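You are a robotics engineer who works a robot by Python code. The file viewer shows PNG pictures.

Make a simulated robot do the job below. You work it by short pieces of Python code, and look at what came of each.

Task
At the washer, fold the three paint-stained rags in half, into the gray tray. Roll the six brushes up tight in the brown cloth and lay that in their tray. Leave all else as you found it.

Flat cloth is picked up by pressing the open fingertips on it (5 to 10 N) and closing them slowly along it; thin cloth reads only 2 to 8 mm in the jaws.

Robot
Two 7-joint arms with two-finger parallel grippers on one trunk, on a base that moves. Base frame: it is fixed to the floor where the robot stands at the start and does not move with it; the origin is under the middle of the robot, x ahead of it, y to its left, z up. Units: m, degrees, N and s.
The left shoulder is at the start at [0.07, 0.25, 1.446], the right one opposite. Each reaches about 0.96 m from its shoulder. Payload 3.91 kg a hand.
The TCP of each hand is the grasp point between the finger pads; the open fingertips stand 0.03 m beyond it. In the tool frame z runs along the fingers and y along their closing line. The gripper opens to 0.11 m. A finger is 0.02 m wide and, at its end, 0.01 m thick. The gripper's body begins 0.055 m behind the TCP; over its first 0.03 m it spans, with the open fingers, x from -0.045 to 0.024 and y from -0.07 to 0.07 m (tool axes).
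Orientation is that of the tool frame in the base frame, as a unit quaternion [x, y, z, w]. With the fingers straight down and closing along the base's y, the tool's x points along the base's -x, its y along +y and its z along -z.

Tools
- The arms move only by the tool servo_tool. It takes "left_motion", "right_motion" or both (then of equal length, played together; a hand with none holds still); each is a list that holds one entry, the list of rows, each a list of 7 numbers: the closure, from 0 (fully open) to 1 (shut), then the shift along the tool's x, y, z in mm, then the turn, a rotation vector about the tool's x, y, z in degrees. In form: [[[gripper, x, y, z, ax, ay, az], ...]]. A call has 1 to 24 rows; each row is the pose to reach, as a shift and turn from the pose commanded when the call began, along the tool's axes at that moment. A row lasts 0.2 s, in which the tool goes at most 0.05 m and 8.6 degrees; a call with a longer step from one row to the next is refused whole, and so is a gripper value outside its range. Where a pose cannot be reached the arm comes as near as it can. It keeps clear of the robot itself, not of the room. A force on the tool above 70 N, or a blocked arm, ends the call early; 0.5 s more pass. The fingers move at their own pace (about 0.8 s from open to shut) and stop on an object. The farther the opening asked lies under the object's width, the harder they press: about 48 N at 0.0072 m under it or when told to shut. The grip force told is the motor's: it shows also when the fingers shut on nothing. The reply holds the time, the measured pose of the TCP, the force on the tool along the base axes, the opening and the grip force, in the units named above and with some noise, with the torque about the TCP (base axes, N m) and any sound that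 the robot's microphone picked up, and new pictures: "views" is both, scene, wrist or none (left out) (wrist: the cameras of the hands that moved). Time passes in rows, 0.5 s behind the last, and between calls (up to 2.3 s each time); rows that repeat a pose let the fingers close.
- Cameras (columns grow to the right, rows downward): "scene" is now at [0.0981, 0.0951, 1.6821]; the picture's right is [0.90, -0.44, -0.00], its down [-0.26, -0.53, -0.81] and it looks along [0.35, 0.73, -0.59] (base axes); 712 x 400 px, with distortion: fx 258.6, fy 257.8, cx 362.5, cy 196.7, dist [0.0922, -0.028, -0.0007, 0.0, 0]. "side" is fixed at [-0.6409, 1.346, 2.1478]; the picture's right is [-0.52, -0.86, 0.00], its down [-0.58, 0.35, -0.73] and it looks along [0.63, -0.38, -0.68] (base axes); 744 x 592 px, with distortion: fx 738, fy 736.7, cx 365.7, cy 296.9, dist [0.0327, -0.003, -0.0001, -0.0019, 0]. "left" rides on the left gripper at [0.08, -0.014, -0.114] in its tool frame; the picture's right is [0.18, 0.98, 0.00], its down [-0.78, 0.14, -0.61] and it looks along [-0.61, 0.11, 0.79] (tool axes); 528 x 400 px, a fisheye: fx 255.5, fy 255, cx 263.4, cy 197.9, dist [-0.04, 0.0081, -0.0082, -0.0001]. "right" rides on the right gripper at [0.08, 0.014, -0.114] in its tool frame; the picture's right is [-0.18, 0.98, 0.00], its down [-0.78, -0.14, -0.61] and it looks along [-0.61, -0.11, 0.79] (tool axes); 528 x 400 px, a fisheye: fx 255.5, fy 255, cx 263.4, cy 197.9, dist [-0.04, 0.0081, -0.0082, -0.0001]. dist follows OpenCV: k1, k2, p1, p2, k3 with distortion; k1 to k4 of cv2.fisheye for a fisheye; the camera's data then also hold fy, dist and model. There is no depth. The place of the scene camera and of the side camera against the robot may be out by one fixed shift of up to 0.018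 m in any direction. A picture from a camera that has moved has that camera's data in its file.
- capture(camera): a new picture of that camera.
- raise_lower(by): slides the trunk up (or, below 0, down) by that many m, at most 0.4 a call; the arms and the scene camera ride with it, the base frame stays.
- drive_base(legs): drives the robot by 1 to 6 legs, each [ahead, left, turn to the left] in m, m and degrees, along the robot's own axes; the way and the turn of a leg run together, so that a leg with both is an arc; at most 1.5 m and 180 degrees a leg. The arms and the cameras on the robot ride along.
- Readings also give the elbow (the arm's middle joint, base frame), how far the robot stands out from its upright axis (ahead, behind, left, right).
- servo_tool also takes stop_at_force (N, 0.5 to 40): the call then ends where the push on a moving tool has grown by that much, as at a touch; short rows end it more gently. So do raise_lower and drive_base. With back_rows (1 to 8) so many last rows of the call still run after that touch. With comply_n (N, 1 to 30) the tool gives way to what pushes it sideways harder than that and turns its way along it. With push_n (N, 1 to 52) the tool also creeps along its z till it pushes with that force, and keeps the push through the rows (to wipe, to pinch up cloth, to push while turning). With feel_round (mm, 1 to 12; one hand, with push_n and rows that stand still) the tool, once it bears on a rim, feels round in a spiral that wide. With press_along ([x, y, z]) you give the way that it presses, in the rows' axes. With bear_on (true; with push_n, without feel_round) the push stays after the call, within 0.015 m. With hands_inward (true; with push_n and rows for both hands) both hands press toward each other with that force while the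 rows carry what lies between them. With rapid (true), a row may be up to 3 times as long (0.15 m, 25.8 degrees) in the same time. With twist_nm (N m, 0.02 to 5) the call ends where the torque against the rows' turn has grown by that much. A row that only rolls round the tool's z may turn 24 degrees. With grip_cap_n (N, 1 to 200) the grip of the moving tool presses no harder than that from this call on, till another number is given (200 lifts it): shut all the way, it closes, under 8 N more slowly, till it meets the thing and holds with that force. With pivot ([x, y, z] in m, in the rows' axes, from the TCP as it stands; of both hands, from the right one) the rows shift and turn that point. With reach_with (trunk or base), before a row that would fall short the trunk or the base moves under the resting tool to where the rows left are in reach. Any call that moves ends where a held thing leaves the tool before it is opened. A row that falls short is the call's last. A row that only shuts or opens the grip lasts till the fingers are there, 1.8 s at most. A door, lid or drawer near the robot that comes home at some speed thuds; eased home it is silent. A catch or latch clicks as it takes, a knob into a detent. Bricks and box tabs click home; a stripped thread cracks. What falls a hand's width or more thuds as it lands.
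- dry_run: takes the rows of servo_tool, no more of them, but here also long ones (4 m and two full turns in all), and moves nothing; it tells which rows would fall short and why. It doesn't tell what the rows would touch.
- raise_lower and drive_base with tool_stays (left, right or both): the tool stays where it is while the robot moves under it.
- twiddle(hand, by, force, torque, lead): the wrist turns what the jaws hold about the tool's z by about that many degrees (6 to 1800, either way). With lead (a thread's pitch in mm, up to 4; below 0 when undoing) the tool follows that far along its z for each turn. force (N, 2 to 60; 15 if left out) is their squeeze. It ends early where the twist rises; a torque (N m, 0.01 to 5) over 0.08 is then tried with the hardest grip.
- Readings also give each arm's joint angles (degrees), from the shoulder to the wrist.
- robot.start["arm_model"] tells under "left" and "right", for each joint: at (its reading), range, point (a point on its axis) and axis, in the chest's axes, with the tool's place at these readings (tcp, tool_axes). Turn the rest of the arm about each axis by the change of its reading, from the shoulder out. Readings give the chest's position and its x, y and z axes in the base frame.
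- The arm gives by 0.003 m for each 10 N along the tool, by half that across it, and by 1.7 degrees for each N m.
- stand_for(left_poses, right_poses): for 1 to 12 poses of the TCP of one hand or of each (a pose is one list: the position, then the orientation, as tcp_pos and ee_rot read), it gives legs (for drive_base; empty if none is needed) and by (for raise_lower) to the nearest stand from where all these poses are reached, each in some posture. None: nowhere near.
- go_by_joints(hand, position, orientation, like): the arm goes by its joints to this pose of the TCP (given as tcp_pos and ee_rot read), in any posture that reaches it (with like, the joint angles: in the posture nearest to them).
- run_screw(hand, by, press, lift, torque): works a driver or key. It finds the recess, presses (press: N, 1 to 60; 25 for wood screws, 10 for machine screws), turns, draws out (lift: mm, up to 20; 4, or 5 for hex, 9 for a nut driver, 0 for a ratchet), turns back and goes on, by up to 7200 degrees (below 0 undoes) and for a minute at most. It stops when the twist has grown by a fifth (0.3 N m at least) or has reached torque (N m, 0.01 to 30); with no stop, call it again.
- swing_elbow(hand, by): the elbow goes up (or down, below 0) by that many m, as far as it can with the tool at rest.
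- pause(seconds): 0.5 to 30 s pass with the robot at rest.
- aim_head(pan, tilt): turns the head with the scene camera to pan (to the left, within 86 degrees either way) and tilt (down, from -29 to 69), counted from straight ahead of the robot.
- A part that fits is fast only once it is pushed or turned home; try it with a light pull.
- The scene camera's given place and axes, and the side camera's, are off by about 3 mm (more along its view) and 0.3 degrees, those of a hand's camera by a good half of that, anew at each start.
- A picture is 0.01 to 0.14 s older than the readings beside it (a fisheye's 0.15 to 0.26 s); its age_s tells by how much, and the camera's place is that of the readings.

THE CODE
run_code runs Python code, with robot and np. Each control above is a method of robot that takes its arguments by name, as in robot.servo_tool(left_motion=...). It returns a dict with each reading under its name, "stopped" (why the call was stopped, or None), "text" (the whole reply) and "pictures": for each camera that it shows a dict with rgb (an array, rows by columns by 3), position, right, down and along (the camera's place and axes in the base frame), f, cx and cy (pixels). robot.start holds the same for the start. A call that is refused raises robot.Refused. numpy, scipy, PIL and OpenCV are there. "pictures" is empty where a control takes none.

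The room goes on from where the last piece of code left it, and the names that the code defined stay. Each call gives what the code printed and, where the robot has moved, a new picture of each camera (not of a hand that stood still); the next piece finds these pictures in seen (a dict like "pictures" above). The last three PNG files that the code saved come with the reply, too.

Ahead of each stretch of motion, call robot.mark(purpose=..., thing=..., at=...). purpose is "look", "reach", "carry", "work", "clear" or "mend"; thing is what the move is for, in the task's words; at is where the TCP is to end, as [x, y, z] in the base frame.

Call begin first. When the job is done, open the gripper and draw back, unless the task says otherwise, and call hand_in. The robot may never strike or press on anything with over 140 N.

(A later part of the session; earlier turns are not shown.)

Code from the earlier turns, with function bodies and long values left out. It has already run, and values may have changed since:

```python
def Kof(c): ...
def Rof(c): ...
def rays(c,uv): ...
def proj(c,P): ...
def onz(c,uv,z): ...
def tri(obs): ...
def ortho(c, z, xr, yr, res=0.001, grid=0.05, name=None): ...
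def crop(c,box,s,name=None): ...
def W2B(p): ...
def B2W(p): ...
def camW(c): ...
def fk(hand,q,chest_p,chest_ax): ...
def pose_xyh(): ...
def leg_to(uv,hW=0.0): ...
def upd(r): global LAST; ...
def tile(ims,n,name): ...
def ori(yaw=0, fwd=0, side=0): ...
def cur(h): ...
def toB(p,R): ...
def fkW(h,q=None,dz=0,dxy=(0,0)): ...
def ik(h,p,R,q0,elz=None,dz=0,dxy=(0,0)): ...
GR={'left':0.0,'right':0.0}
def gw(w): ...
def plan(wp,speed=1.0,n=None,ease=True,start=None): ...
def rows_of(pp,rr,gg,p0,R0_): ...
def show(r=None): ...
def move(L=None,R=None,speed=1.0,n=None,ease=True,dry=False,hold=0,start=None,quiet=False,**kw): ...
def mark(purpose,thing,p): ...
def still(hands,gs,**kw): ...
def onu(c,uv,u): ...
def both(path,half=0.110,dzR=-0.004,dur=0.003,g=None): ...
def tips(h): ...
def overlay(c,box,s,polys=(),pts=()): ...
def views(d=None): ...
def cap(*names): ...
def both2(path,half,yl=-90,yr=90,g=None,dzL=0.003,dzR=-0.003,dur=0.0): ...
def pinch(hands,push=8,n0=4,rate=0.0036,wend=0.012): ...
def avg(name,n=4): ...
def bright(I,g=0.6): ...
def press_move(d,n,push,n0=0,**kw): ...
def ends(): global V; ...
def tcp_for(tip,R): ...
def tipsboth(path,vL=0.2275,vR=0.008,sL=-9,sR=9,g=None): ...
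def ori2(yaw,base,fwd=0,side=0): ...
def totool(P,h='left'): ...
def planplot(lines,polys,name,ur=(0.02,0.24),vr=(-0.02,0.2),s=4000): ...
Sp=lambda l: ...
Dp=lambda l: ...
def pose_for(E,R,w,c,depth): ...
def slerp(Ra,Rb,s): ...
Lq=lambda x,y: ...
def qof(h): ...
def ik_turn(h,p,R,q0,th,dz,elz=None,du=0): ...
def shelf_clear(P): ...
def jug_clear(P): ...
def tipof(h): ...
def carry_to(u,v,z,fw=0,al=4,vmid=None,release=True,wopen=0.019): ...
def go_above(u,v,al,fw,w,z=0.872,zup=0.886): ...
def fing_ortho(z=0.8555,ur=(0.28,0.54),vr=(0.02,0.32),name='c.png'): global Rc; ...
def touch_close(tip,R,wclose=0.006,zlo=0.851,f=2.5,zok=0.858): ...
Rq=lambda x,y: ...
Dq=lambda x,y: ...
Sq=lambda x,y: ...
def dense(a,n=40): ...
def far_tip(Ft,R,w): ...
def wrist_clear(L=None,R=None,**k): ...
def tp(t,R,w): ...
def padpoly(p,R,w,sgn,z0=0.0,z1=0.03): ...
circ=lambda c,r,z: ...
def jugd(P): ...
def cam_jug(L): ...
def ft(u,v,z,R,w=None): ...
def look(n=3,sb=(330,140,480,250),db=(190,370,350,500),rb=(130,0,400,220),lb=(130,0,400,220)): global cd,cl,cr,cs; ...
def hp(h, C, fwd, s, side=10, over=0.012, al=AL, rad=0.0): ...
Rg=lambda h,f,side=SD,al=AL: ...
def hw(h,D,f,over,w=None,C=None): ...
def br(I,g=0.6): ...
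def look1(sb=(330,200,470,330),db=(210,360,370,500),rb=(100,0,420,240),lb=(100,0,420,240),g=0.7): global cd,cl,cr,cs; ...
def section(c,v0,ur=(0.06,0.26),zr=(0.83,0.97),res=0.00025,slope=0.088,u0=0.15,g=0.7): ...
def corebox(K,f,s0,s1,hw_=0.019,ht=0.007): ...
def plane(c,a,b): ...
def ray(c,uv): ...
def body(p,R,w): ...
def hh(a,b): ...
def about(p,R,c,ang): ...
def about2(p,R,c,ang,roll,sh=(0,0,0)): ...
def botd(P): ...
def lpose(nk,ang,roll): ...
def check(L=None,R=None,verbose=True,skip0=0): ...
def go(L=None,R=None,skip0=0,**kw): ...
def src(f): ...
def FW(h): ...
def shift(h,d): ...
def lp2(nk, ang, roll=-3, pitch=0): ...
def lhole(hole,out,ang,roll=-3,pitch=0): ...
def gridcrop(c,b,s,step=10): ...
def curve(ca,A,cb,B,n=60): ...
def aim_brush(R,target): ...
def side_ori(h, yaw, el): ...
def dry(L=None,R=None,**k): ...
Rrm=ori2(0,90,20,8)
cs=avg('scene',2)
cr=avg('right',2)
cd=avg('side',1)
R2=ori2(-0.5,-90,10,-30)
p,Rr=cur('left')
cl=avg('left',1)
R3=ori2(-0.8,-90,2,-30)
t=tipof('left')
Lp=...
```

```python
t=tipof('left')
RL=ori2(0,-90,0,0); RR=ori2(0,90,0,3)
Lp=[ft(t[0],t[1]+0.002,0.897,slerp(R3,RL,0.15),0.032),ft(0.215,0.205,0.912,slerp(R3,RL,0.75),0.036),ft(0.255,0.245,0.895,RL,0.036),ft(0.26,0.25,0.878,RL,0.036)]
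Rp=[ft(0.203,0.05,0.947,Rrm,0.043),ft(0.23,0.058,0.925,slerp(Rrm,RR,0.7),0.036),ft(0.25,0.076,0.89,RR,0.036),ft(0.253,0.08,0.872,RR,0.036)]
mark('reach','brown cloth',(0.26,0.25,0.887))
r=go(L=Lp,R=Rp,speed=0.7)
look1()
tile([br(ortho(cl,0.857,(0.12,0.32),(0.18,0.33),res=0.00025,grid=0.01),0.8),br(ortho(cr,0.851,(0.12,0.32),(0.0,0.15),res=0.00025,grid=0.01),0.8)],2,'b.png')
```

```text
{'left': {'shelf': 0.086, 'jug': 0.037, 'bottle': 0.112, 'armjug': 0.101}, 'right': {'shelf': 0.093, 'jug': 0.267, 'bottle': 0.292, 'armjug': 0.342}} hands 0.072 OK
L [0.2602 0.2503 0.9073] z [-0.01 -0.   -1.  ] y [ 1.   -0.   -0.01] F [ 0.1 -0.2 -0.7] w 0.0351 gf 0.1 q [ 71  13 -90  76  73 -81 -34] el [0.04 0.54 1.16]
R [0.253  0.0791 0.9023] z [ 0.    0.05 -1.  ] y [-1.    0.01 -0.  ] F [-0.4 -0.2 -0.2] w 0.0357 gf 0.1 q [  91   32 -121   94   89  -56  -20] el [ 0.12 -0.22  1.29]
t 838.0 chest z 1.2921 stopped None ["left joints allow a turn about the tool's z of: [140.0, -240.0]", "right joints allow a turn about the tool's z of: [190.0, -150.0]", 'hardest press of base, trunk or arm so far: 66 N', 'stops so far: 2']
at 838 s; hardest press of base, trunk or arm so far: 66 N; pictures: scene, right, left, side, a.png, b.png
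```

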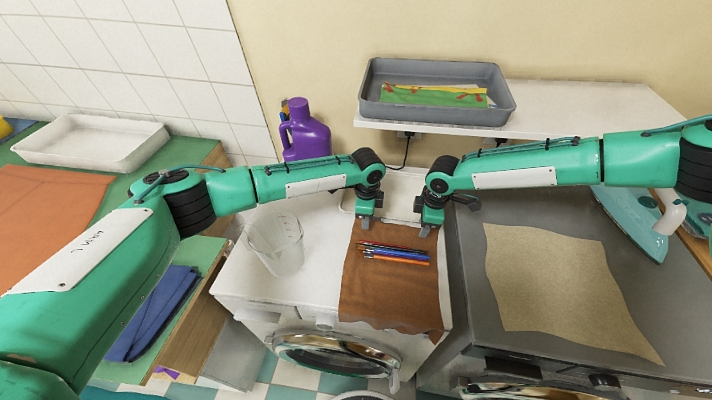

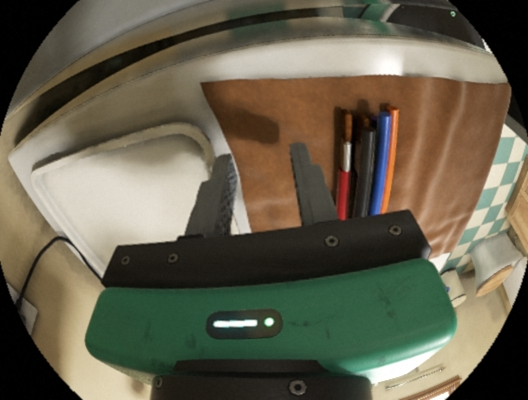

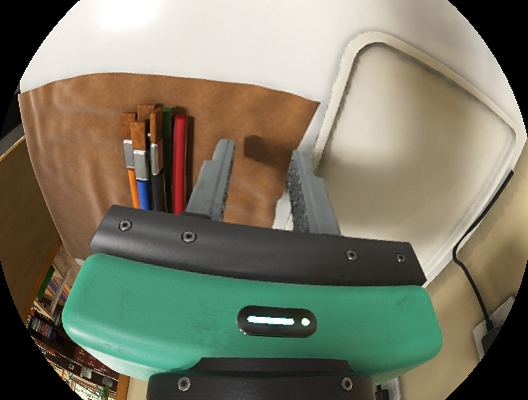

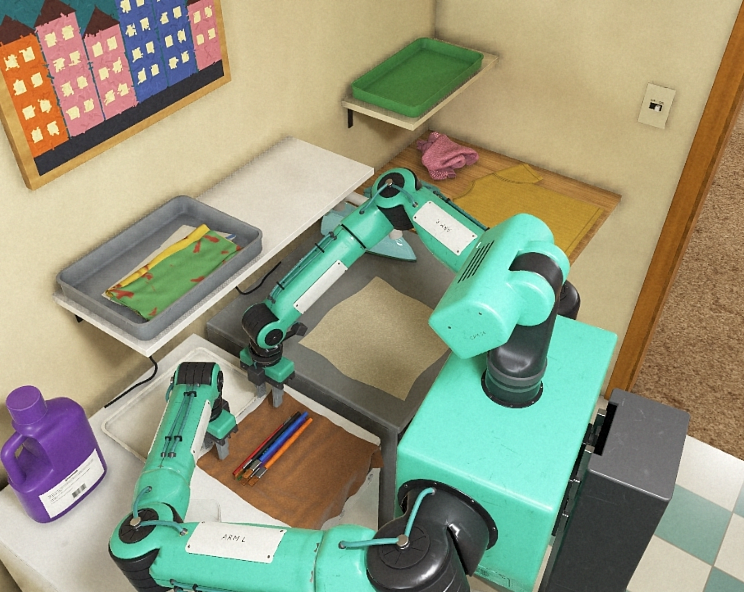

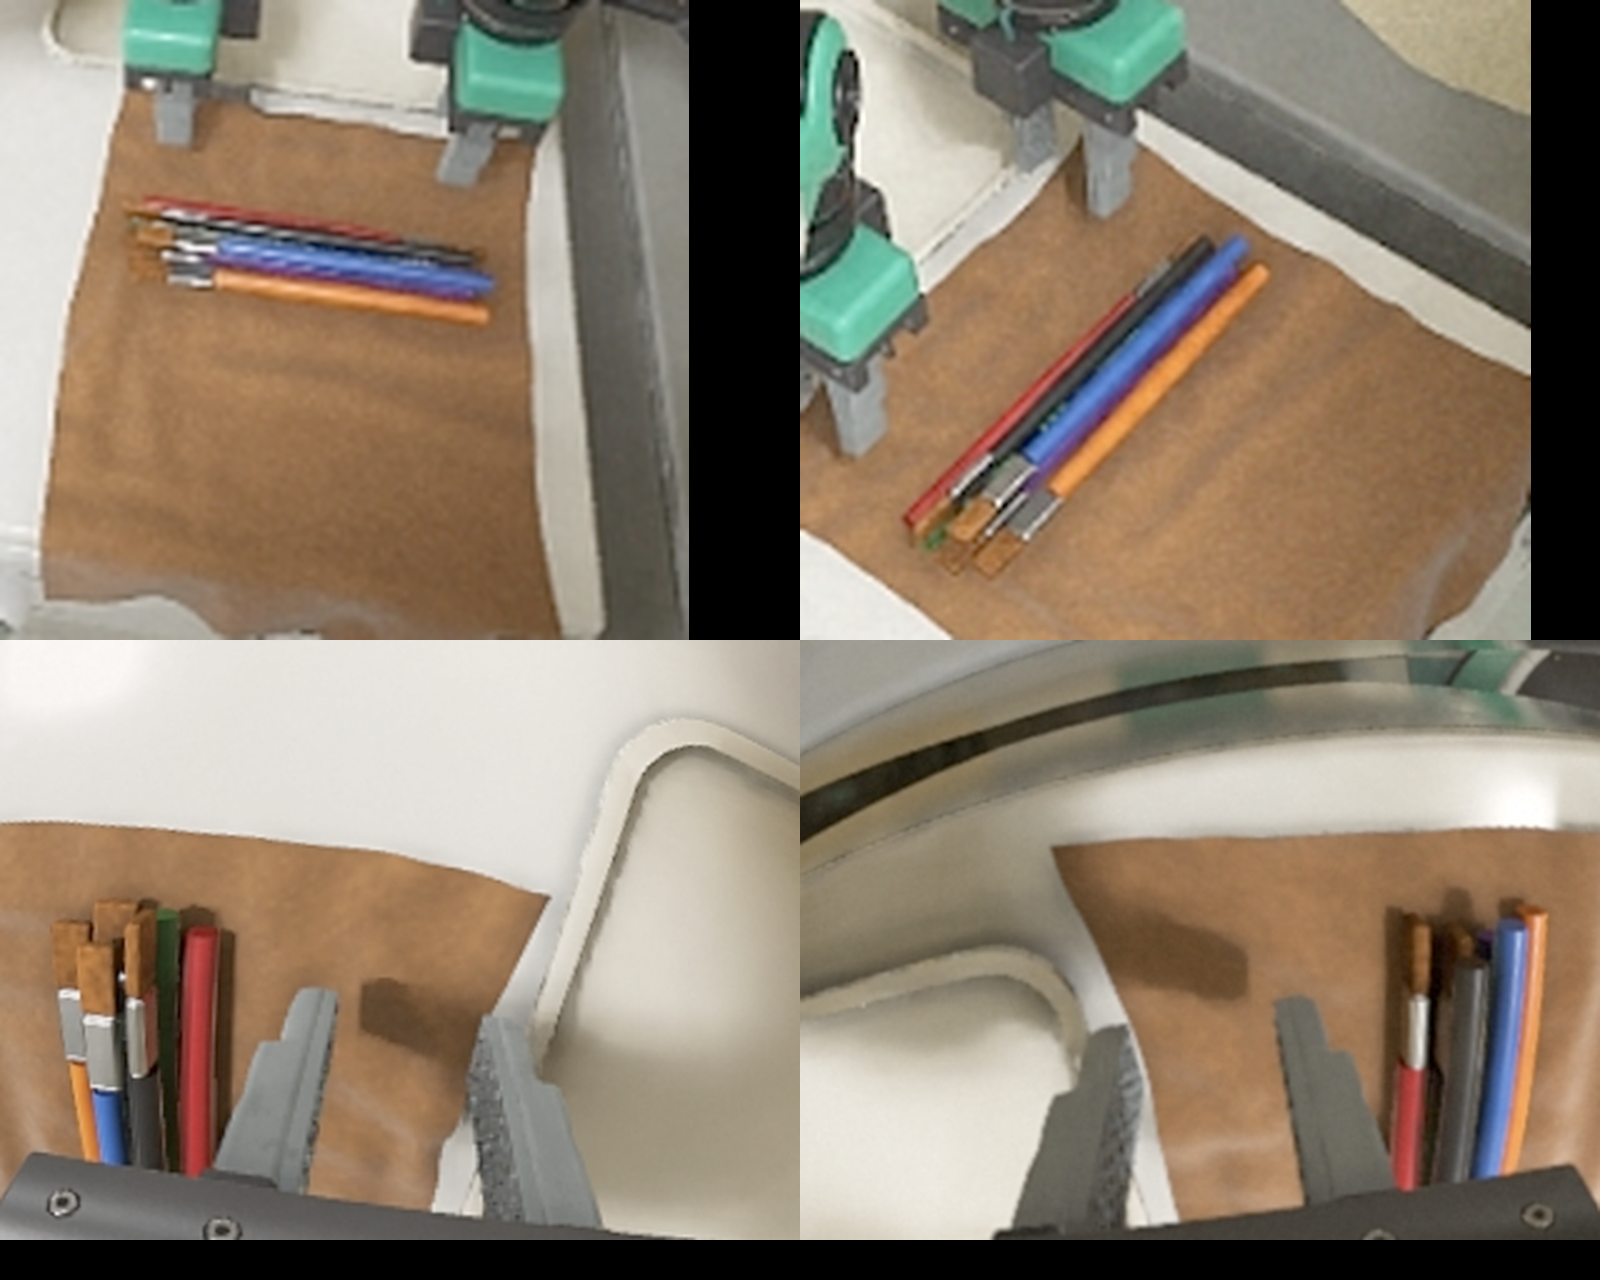

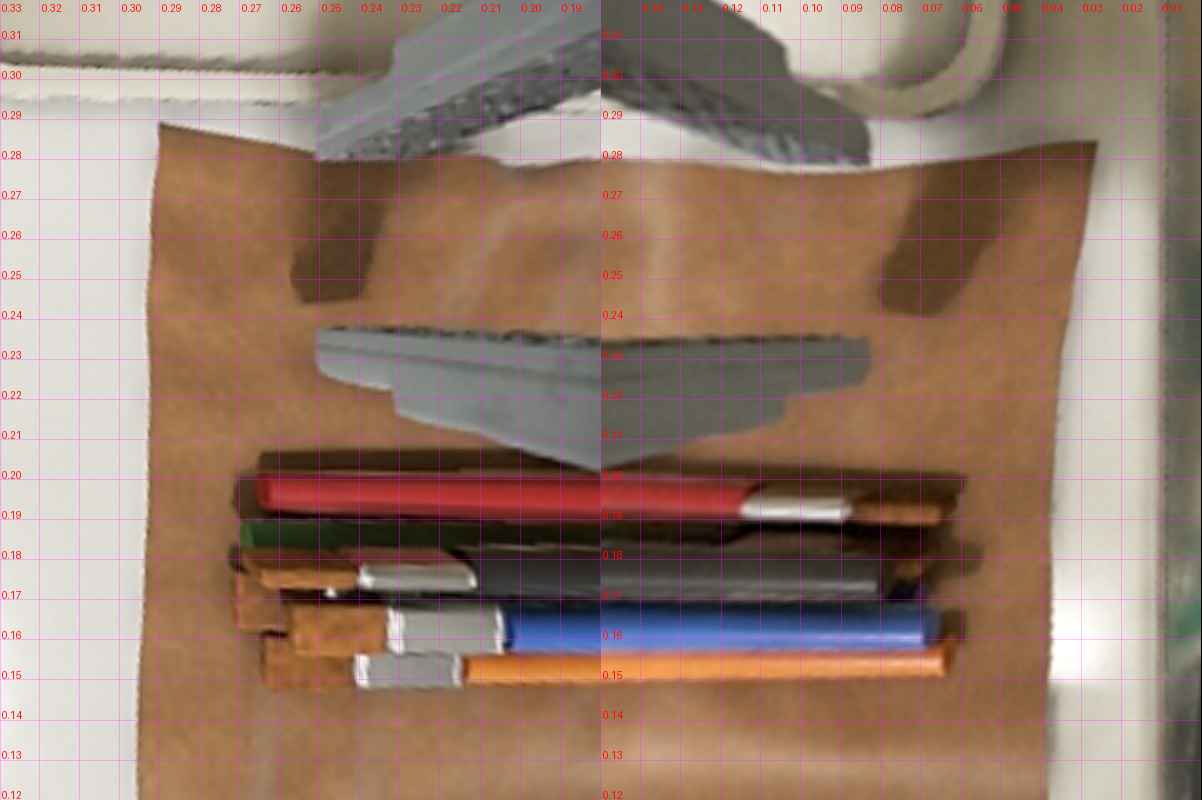

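```python
r=go(L=[ft(0.2588,0.25,0.8585,RL,0.035)],R=[ft(0.2548,0.078,0.8525,RR,0.035)],speed=0.6,quiet=True)
def pinch_s(hands,push=8,n0=4,rate=0.0036,wend=0.010,k=-0.5):
    args={}
    w0={h:(1-GR[h])*0.11 for h in hands}; n=int(np.ceil((max(w0.values())-wend)/rate))
    for h in hands:
        p,R=cur(h); ws=[w0[h]]*n0+list(np.linspace(w0[h],wend,n+1)[1:])
        rows=[[gw(w),*(R.inv().apply([k*(w0[h]-w),0,0])*1000).tolist(),0,0,0] for w in ws]
        rows.append([1.0]+rows[-1][1:]); args[h+'_motion']=[rows]
    r=upd(robot.servo_tool(**args,push_n=push))
    for h in hands: GR[h]=1.0
    show(r); return r
r=pinch_s(['left','right'])
look1()
print(tipof('left'),tipof('right'))
```

```text
{'left': {'shelf': 0.092, 'jug': 0.08, 'bottle': 0.112, 'armjug': 0.117}, 'right': {'shelf': 0.101, 'jug': 0.268, 'bottle': 0.292, 'armjug': 0.34}} hands 0.082 OK
L [0.2467 0.2493 0.8837] z [ 0. -0. -1.] y [ 1. -0.  0.] F [-0.1 -0.9  7.2] w 0.002 gf 15.6 q [ 69  13 -91  76  71 -79 -33] el [0.03 0.55 1.15]
R [0.2435 0.0782 0.8781] z [ 0.    0.05 -1.  ] y [-1.   -0.01 -0.  ] F [ 1.2 -0.3  8.9] w 0.0023 gf 5.8 q [  88   32 -121   93   87  -55  -20] el [ 0.12 -0.22  1.27]
t 846.5 chest z 1.2922 stopped None ["left joints allow a turn about the tool's z of: [140.0, -240.0]", "right joints allow a turn about the tool's z of: [190.0, -150.0]", 'hardest press of base, trunk or arm so far: 66 N', 'stops so far: 2']
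[0.2468 0.2492 0.8537] [0.2437 0.0797 0.8481]
at 847 s; hardest press of base, trunk or arm so far: 66 N; pictures: scene, right, left, side, a.png
```

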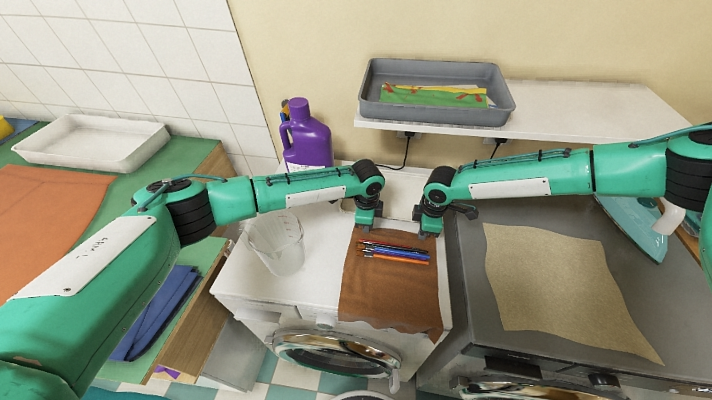

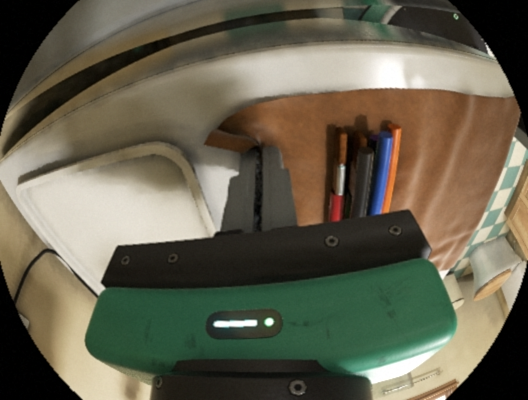

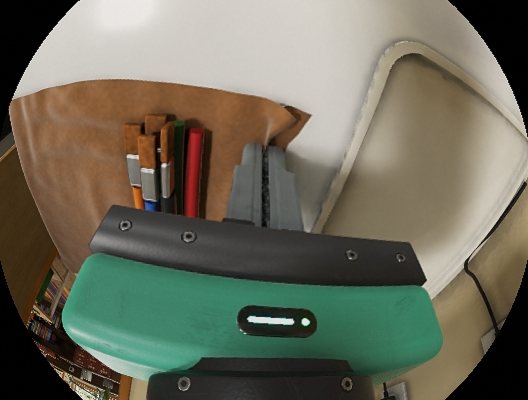

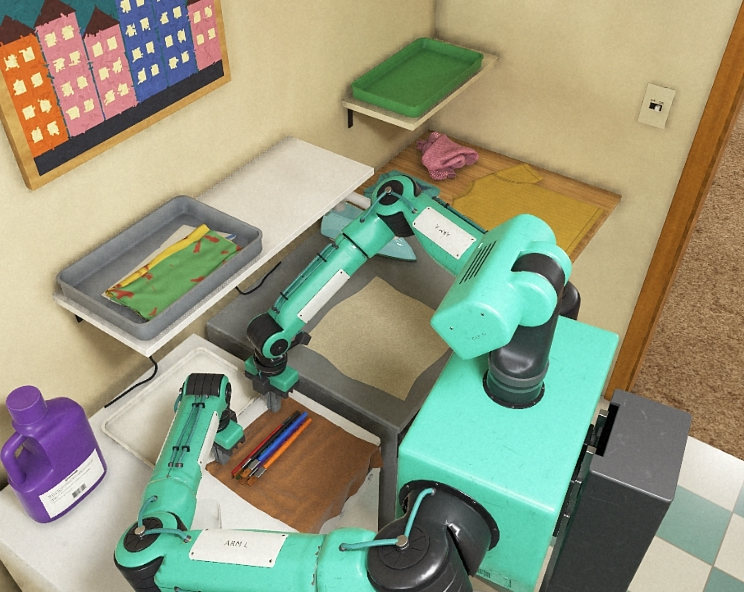

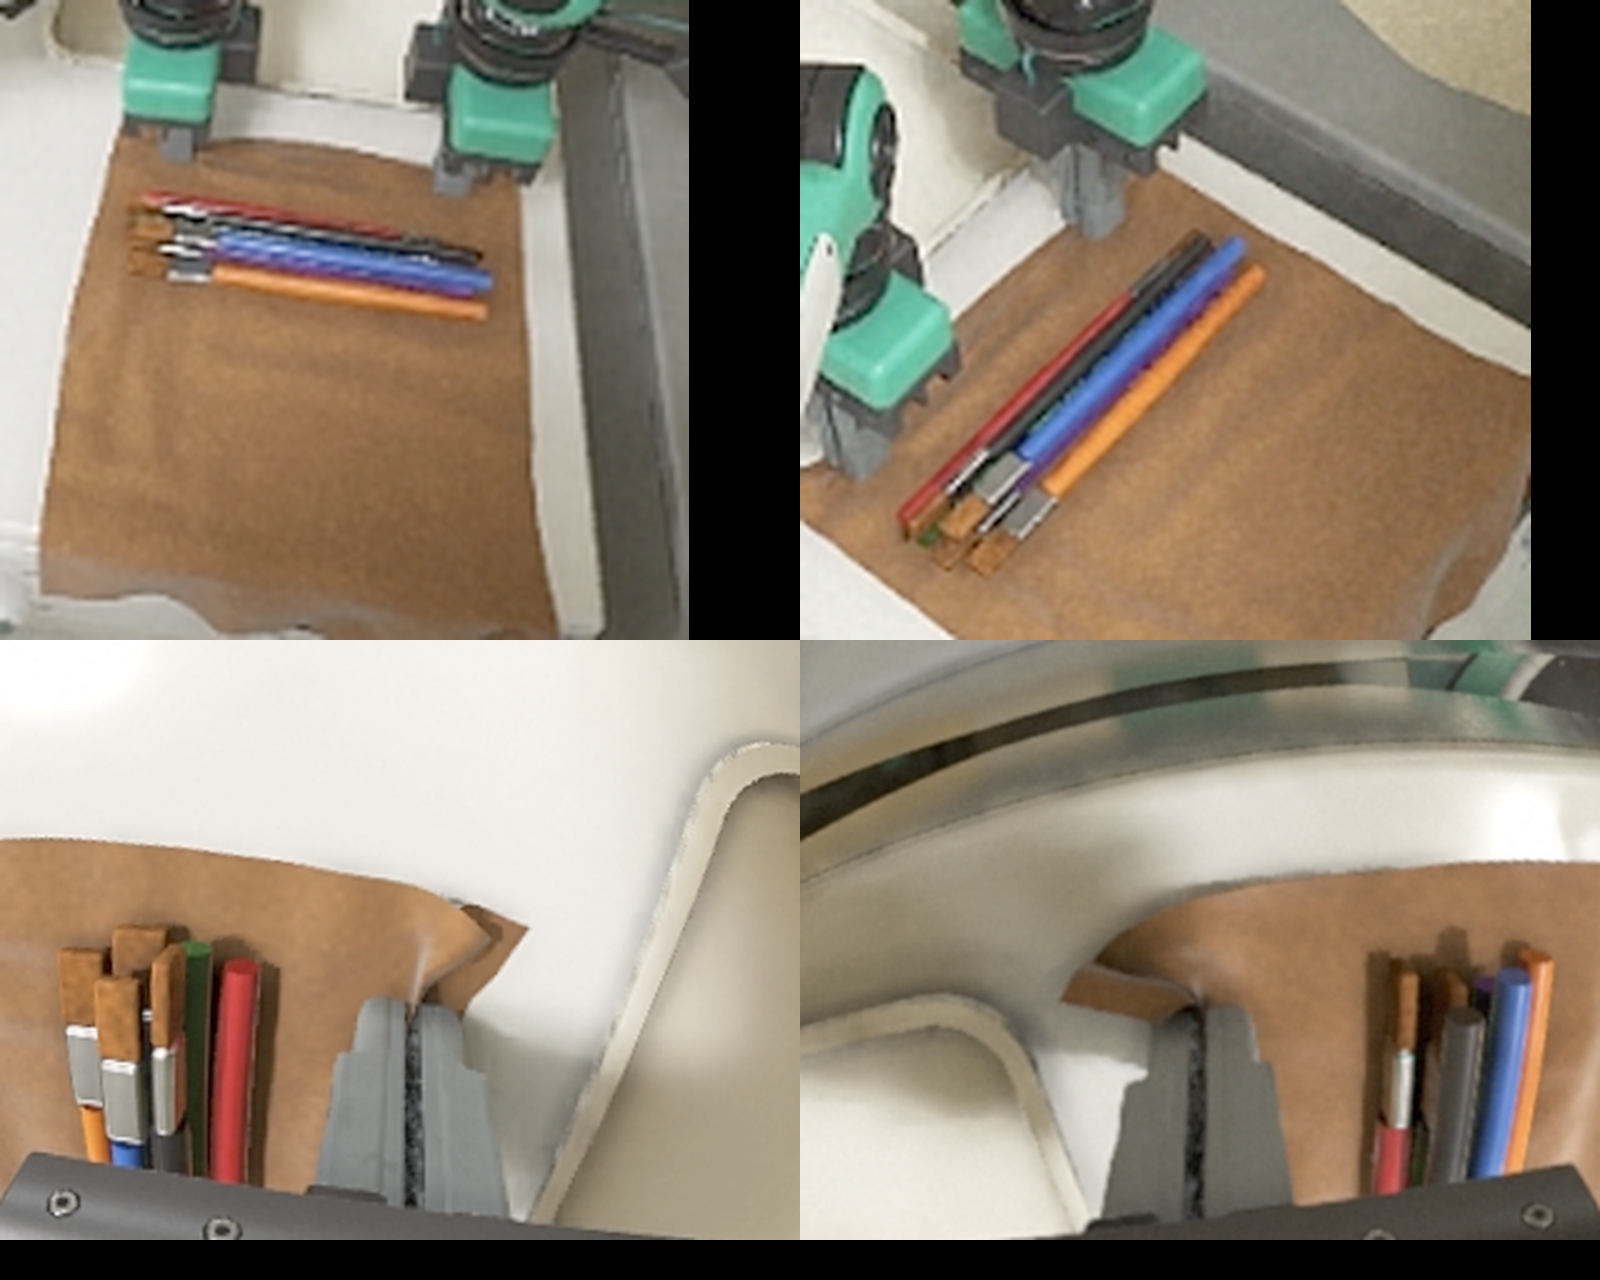

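```python
DZ={'left':0.0,'right':-0.0058}; DU={'left':0.0,'right':-0.003}
def both(pts,vL,vR,w=None,sL=0,sR=3):
    L=[ft(u+DU['left'],vL,z+DZ['left'],ori2(0,-90,f,sL),(w[i] if isinstance(w,list) else w)) for i,(u,z,f) in enumerate(pts)]
    R=[ft(u+DU['right'],vR,z+DZ['right'],ori2(0,90,f,sR),(w[i] if isinstance(w,list) else w)) for i,(u,z,f) in enumerate(pts)]
    return L,R
pts=[(0.243,0.868,2),(0.232,0.885,9),(0.213,0.898,18),(0.195,0.899,27),(0.181,0.892,35)]
Lp,Rp=both(pts,0.2495,0.0795)
mark('work','brown cloth',Lp[-1][0])
r=go(L=Lp,R=Rp,speed=0.45)
look1()
```

```text
{'left': {'shelf': 0.119, 'jug': 0.026, 'bottle': 0.141, 'armjug': 0.105}, 'right': {'shelf': 0.124, 'jug': 0.25, 'bottle': 0.299, 'armjug': 0.318}} hands 0.081 OK
L [0.1634 0.2494 0.9131] z [ 0.57  0.   -0.82] y [ 0.82 -0.    0.57] F [ 0.4 -1.1 -0.9] w 0.002 gf 15.5 q [  67   23 -100  111   27  -79    1] el [-0.    0.61  1.14]
R [0.1598 0.0773 0.9067] z [ 0.57  0.05 -0.82] y [-0.82 -0.   -0.57] F [-0.4  1.7 -0.1] w 0.002 gf 5.7 q [  84   37 -125  123   26  -72   27] el [ 0.1  -0.25  1.25]
t 849.3 chest z 1.2913 stopped None ["left joints allow a turn about the tool's z of: [220.0, -240.0]", "right joints allow a turn about the tool's z of: [250.0, -220.0]", 'hardest press of base, trunk or arm so far: 66 N', 'stops so far: 2']
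at 850 s; hardest press of base, trunk or arm so far: 66 N; pictures: scene, right, left, side, a.png
```

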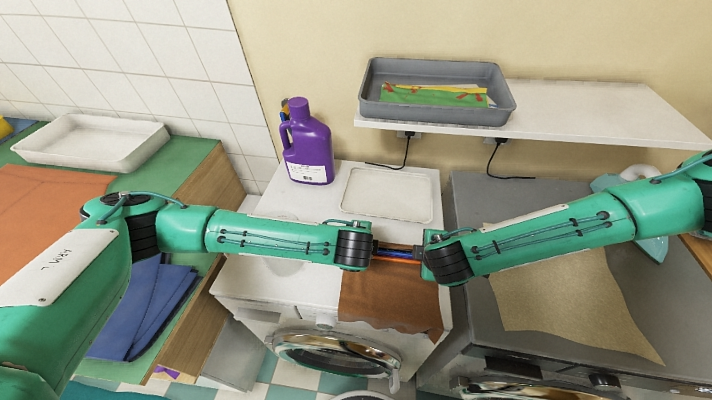

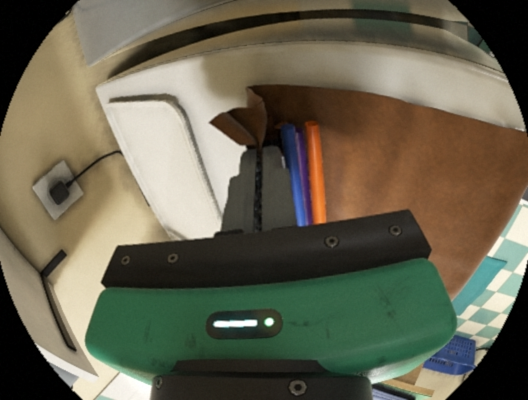

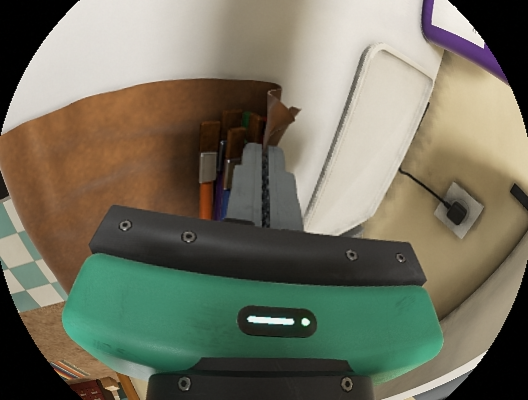

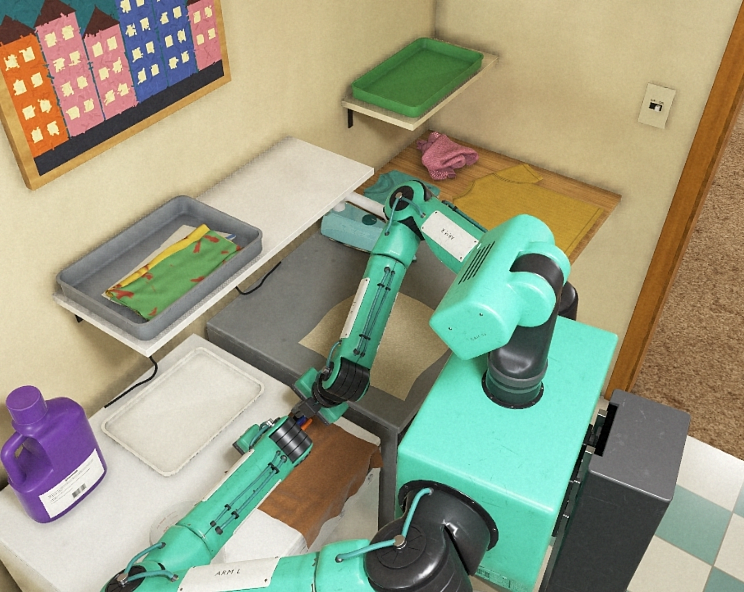

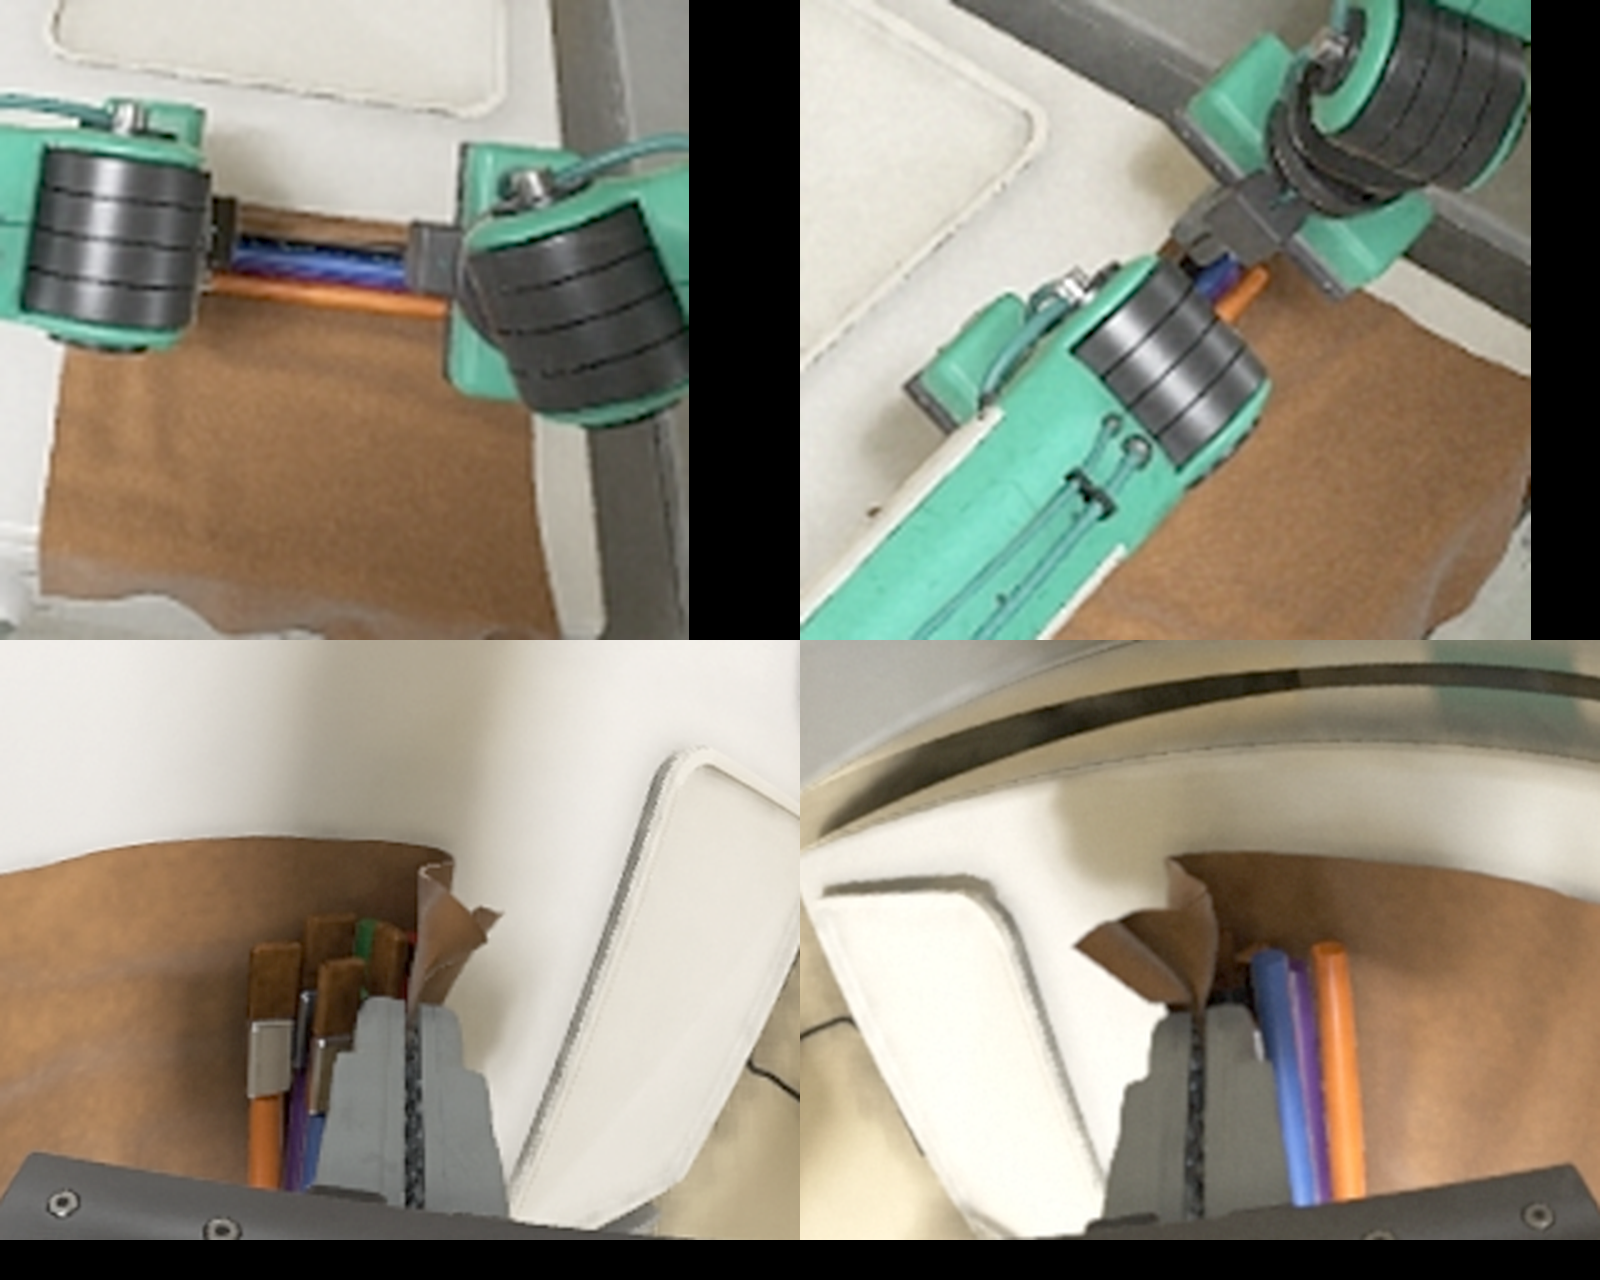

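```python
pts=[(0.176,0.891,40),(0.164,0.889,44),(0.149,0.881,46),(0.135,0.874,46),(0.118,0.874,44)]
Lp,Rp=both(pts,0.2495,0.0795,w=[None,0.007,0.007,0.007,0.007])
print(check(Lp,Rp)); dry(Lp,Rp)
```

```text
{'left': {'shelf': 0.261, 'jug': 0.03, 'bottle': 0.246, 'armjug': 0.087}, 'right': {'shelf': 0.196, 'jug': 0.25, 'bottle': 0.362, 'armjug': 0.319}} hands 0.081 OK
True
every row is in reach
at 850 s; hardest press of base, trunk or arm so far: 66 N; pictures: scene, side
```

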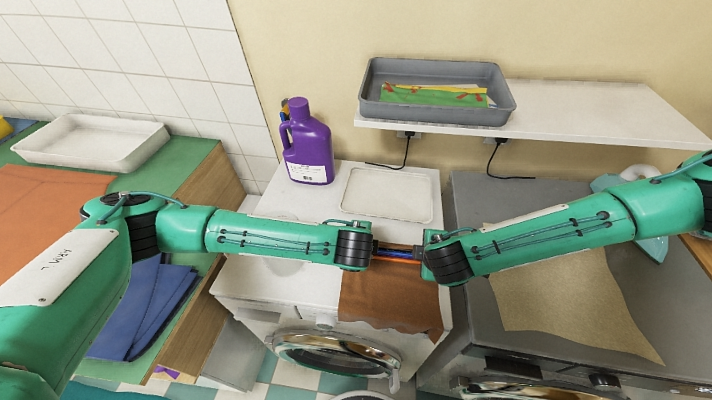

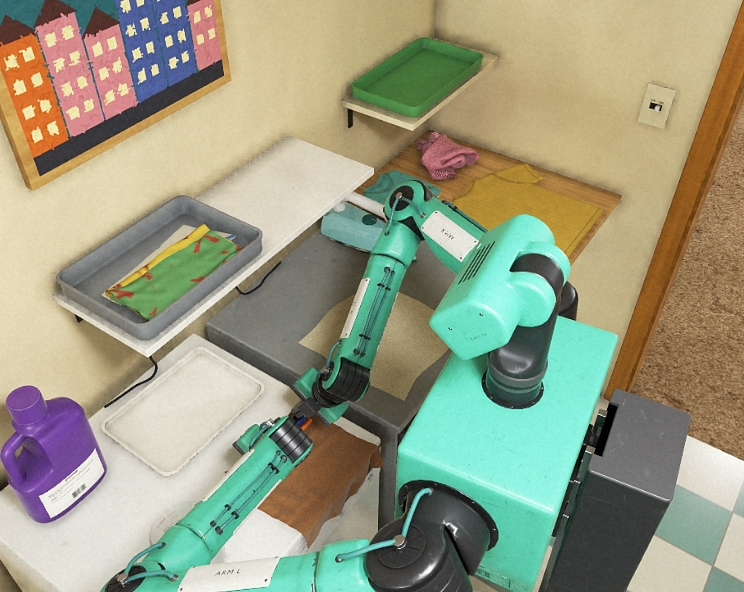

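```python
Lp,Rp=both([(0.1745,0.8905,44)],0.2495,0.0795)
mark('work','brown cloth',tcp_for((0.135,0.25,0.874),ori2(0,-90,46,0)))
r=go(L=Lp,R=Rp,speed=0.5,quiet=True)
Lp,Rp=both([(0.172,0.8902,44),(0.163,0.8885,45),(0.154,0.884,46)],0.2495,0.0795,w=0.0052)
r=go(L=Lp,R=Rp,n=6)
look1(lb=(150,20,390,220),rb=(140,20,380,220))
```

```text
{'left': {'shelf': 0.262, 'jug': 0.03, 'bottle': 0.245, 'armjug': 0.091}, 'right': {'shelf': 0.212, 'jug': 0.25, 'bottle': 0.362, 'armjug': 0.319}} hands 0.081 OK
{'left': {'shelf': 0.279, 'jug': 0.036, 'bottle': 0.255, 'armjug': 0.085}, 'right': {'shelf': 0.212, 'jug': 0.251, 'bottle': 0.372, 'armjug': 0.324}} hands 0.081 OK
L [0.1324 0.2498 0.9055] z [ 0.72  0.   -0.69] y [0.69 0.   0.72] F [ 0.3  0.9 -0.8] w 0.0061 gf 0.0 q [  63   24 -106  117    9  -84    9] el [-0.01  0.61  1.12]
R [0.1292 0.078  0.8982] z [ 0.72  0.05 -0.7 ] y [-0.7  -0.   -0.72] F [-0.4 -0.2 -0.5] w 0.0043 gf 0.0 q [  76   36 -124  127    8  -85   32] el [ 0.1  -0.25  1.2 ]
t 853.1 chest z 1.2912 stopped None ["left joints allow a turn about the tool's z of: [230.0, -240.0]", "right joints allow a turn about the tool's z of: [250.0, -220.0]", 'hardest press of base, trunk or arm so far: 66 N', 'stops so far: 2']
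at 853 s; hardest press of base, trunk or arm so far: 66 N; pictures: scene, right, left, side, a.png
```

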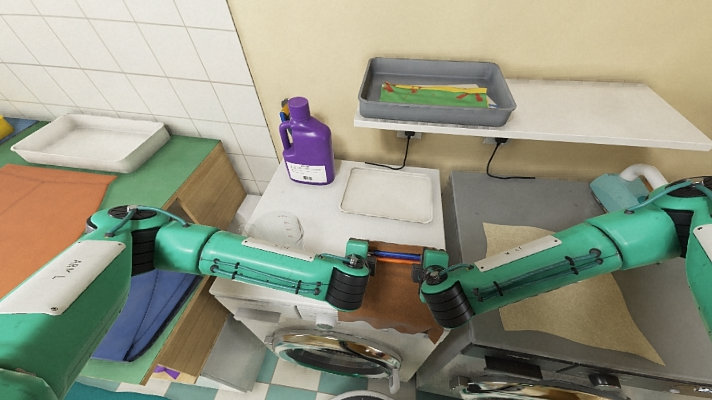

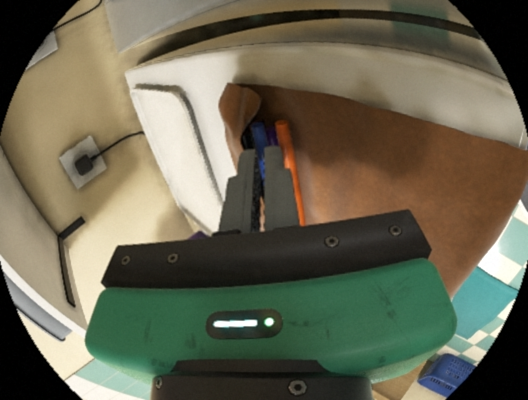

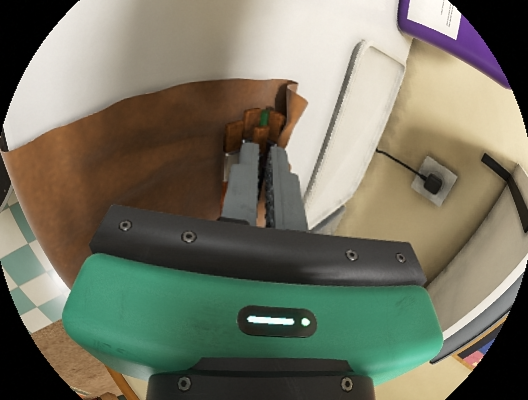

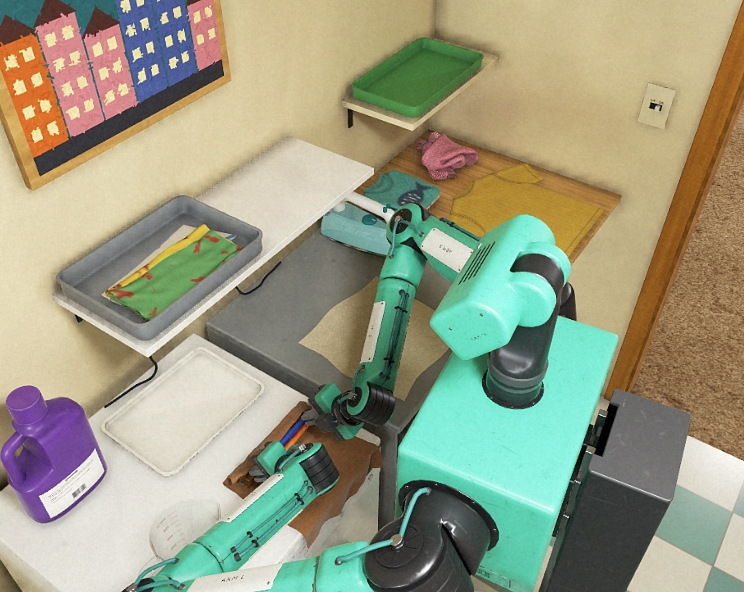

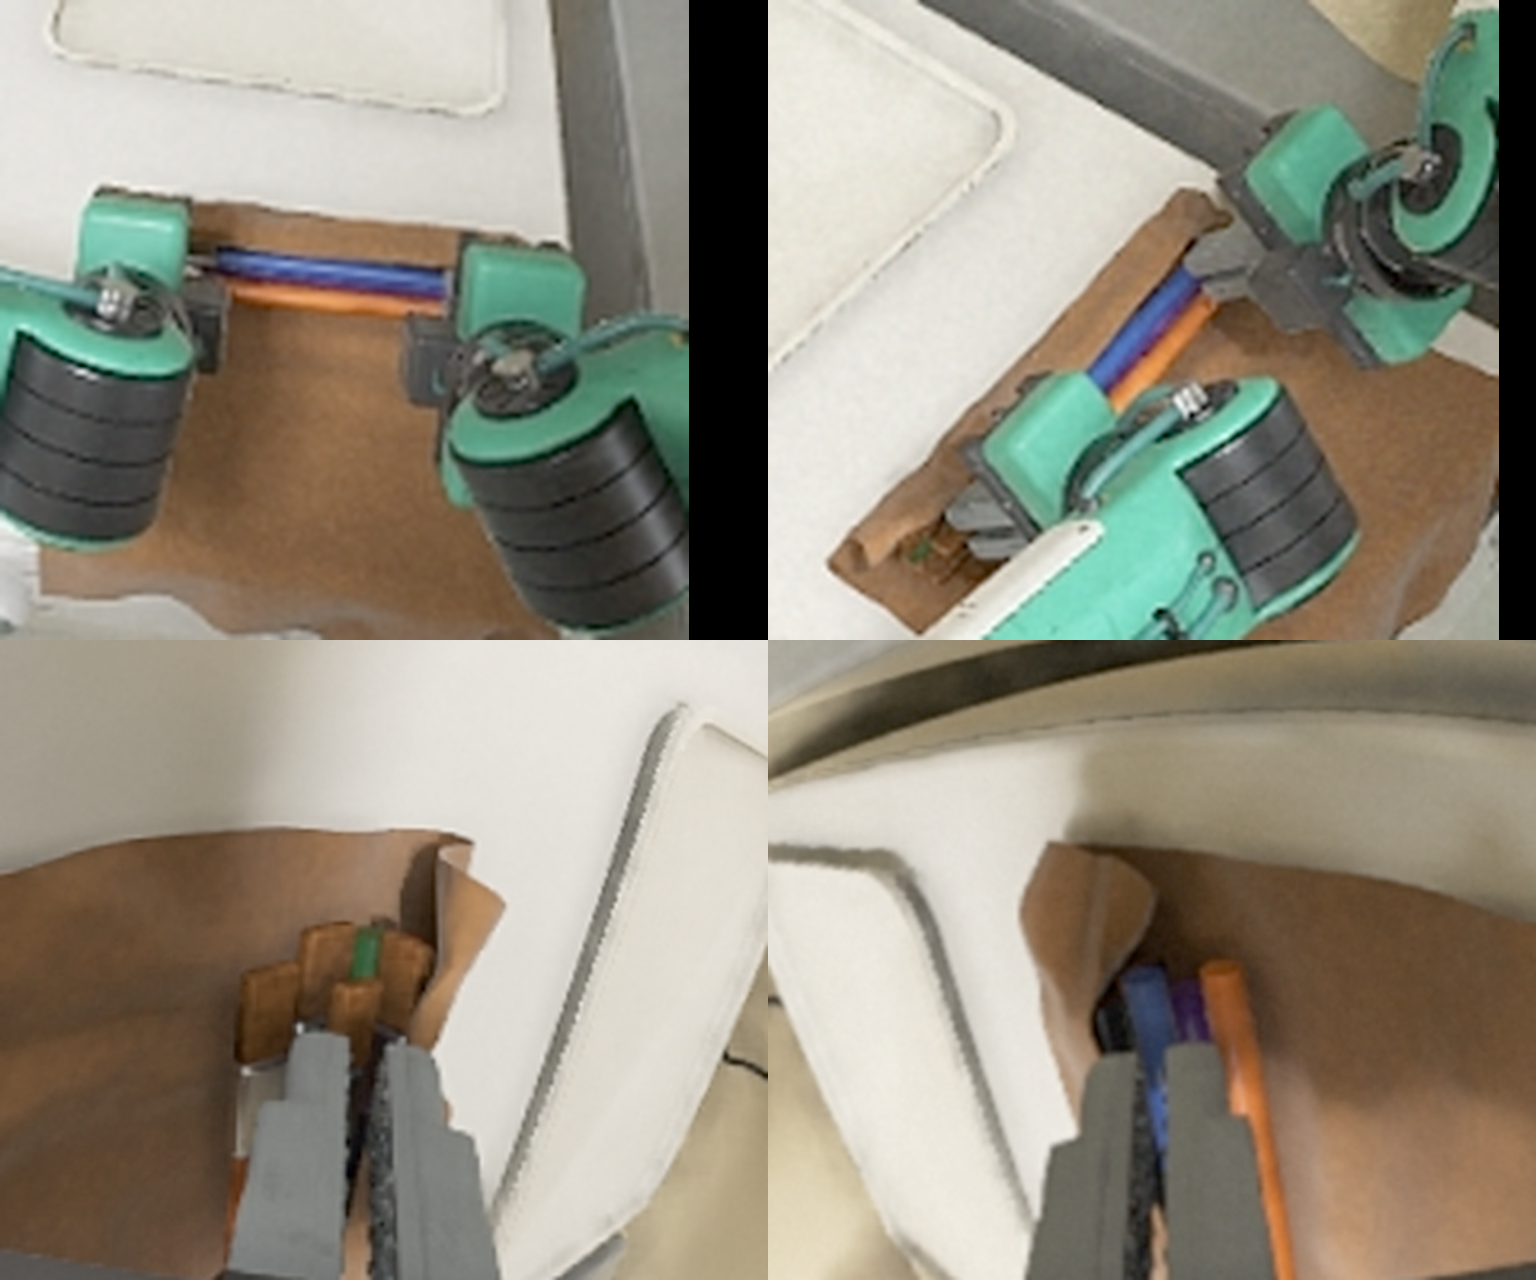

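```python
cd=avg('side',6); cl=avg('left',6); cr=avg('right',6); cs=avg('scene',6)
tile([br(crop(cd,(215,440,285,500),11),0.7),br(crop(cd,(265,392,335,452),11),0.7),br(crop(cl,(225,65,325,165),7),0.6),br(crop(cr,(195,70,295,170),7),0.6)],2,'a.png')
br(crop(cs,(355,232,445,272),16),0.7).save('b.png')
```

```text
at 853 s; hardest press of base, trunk or arm so far: 66 N; pictures: a.png, b.png
```

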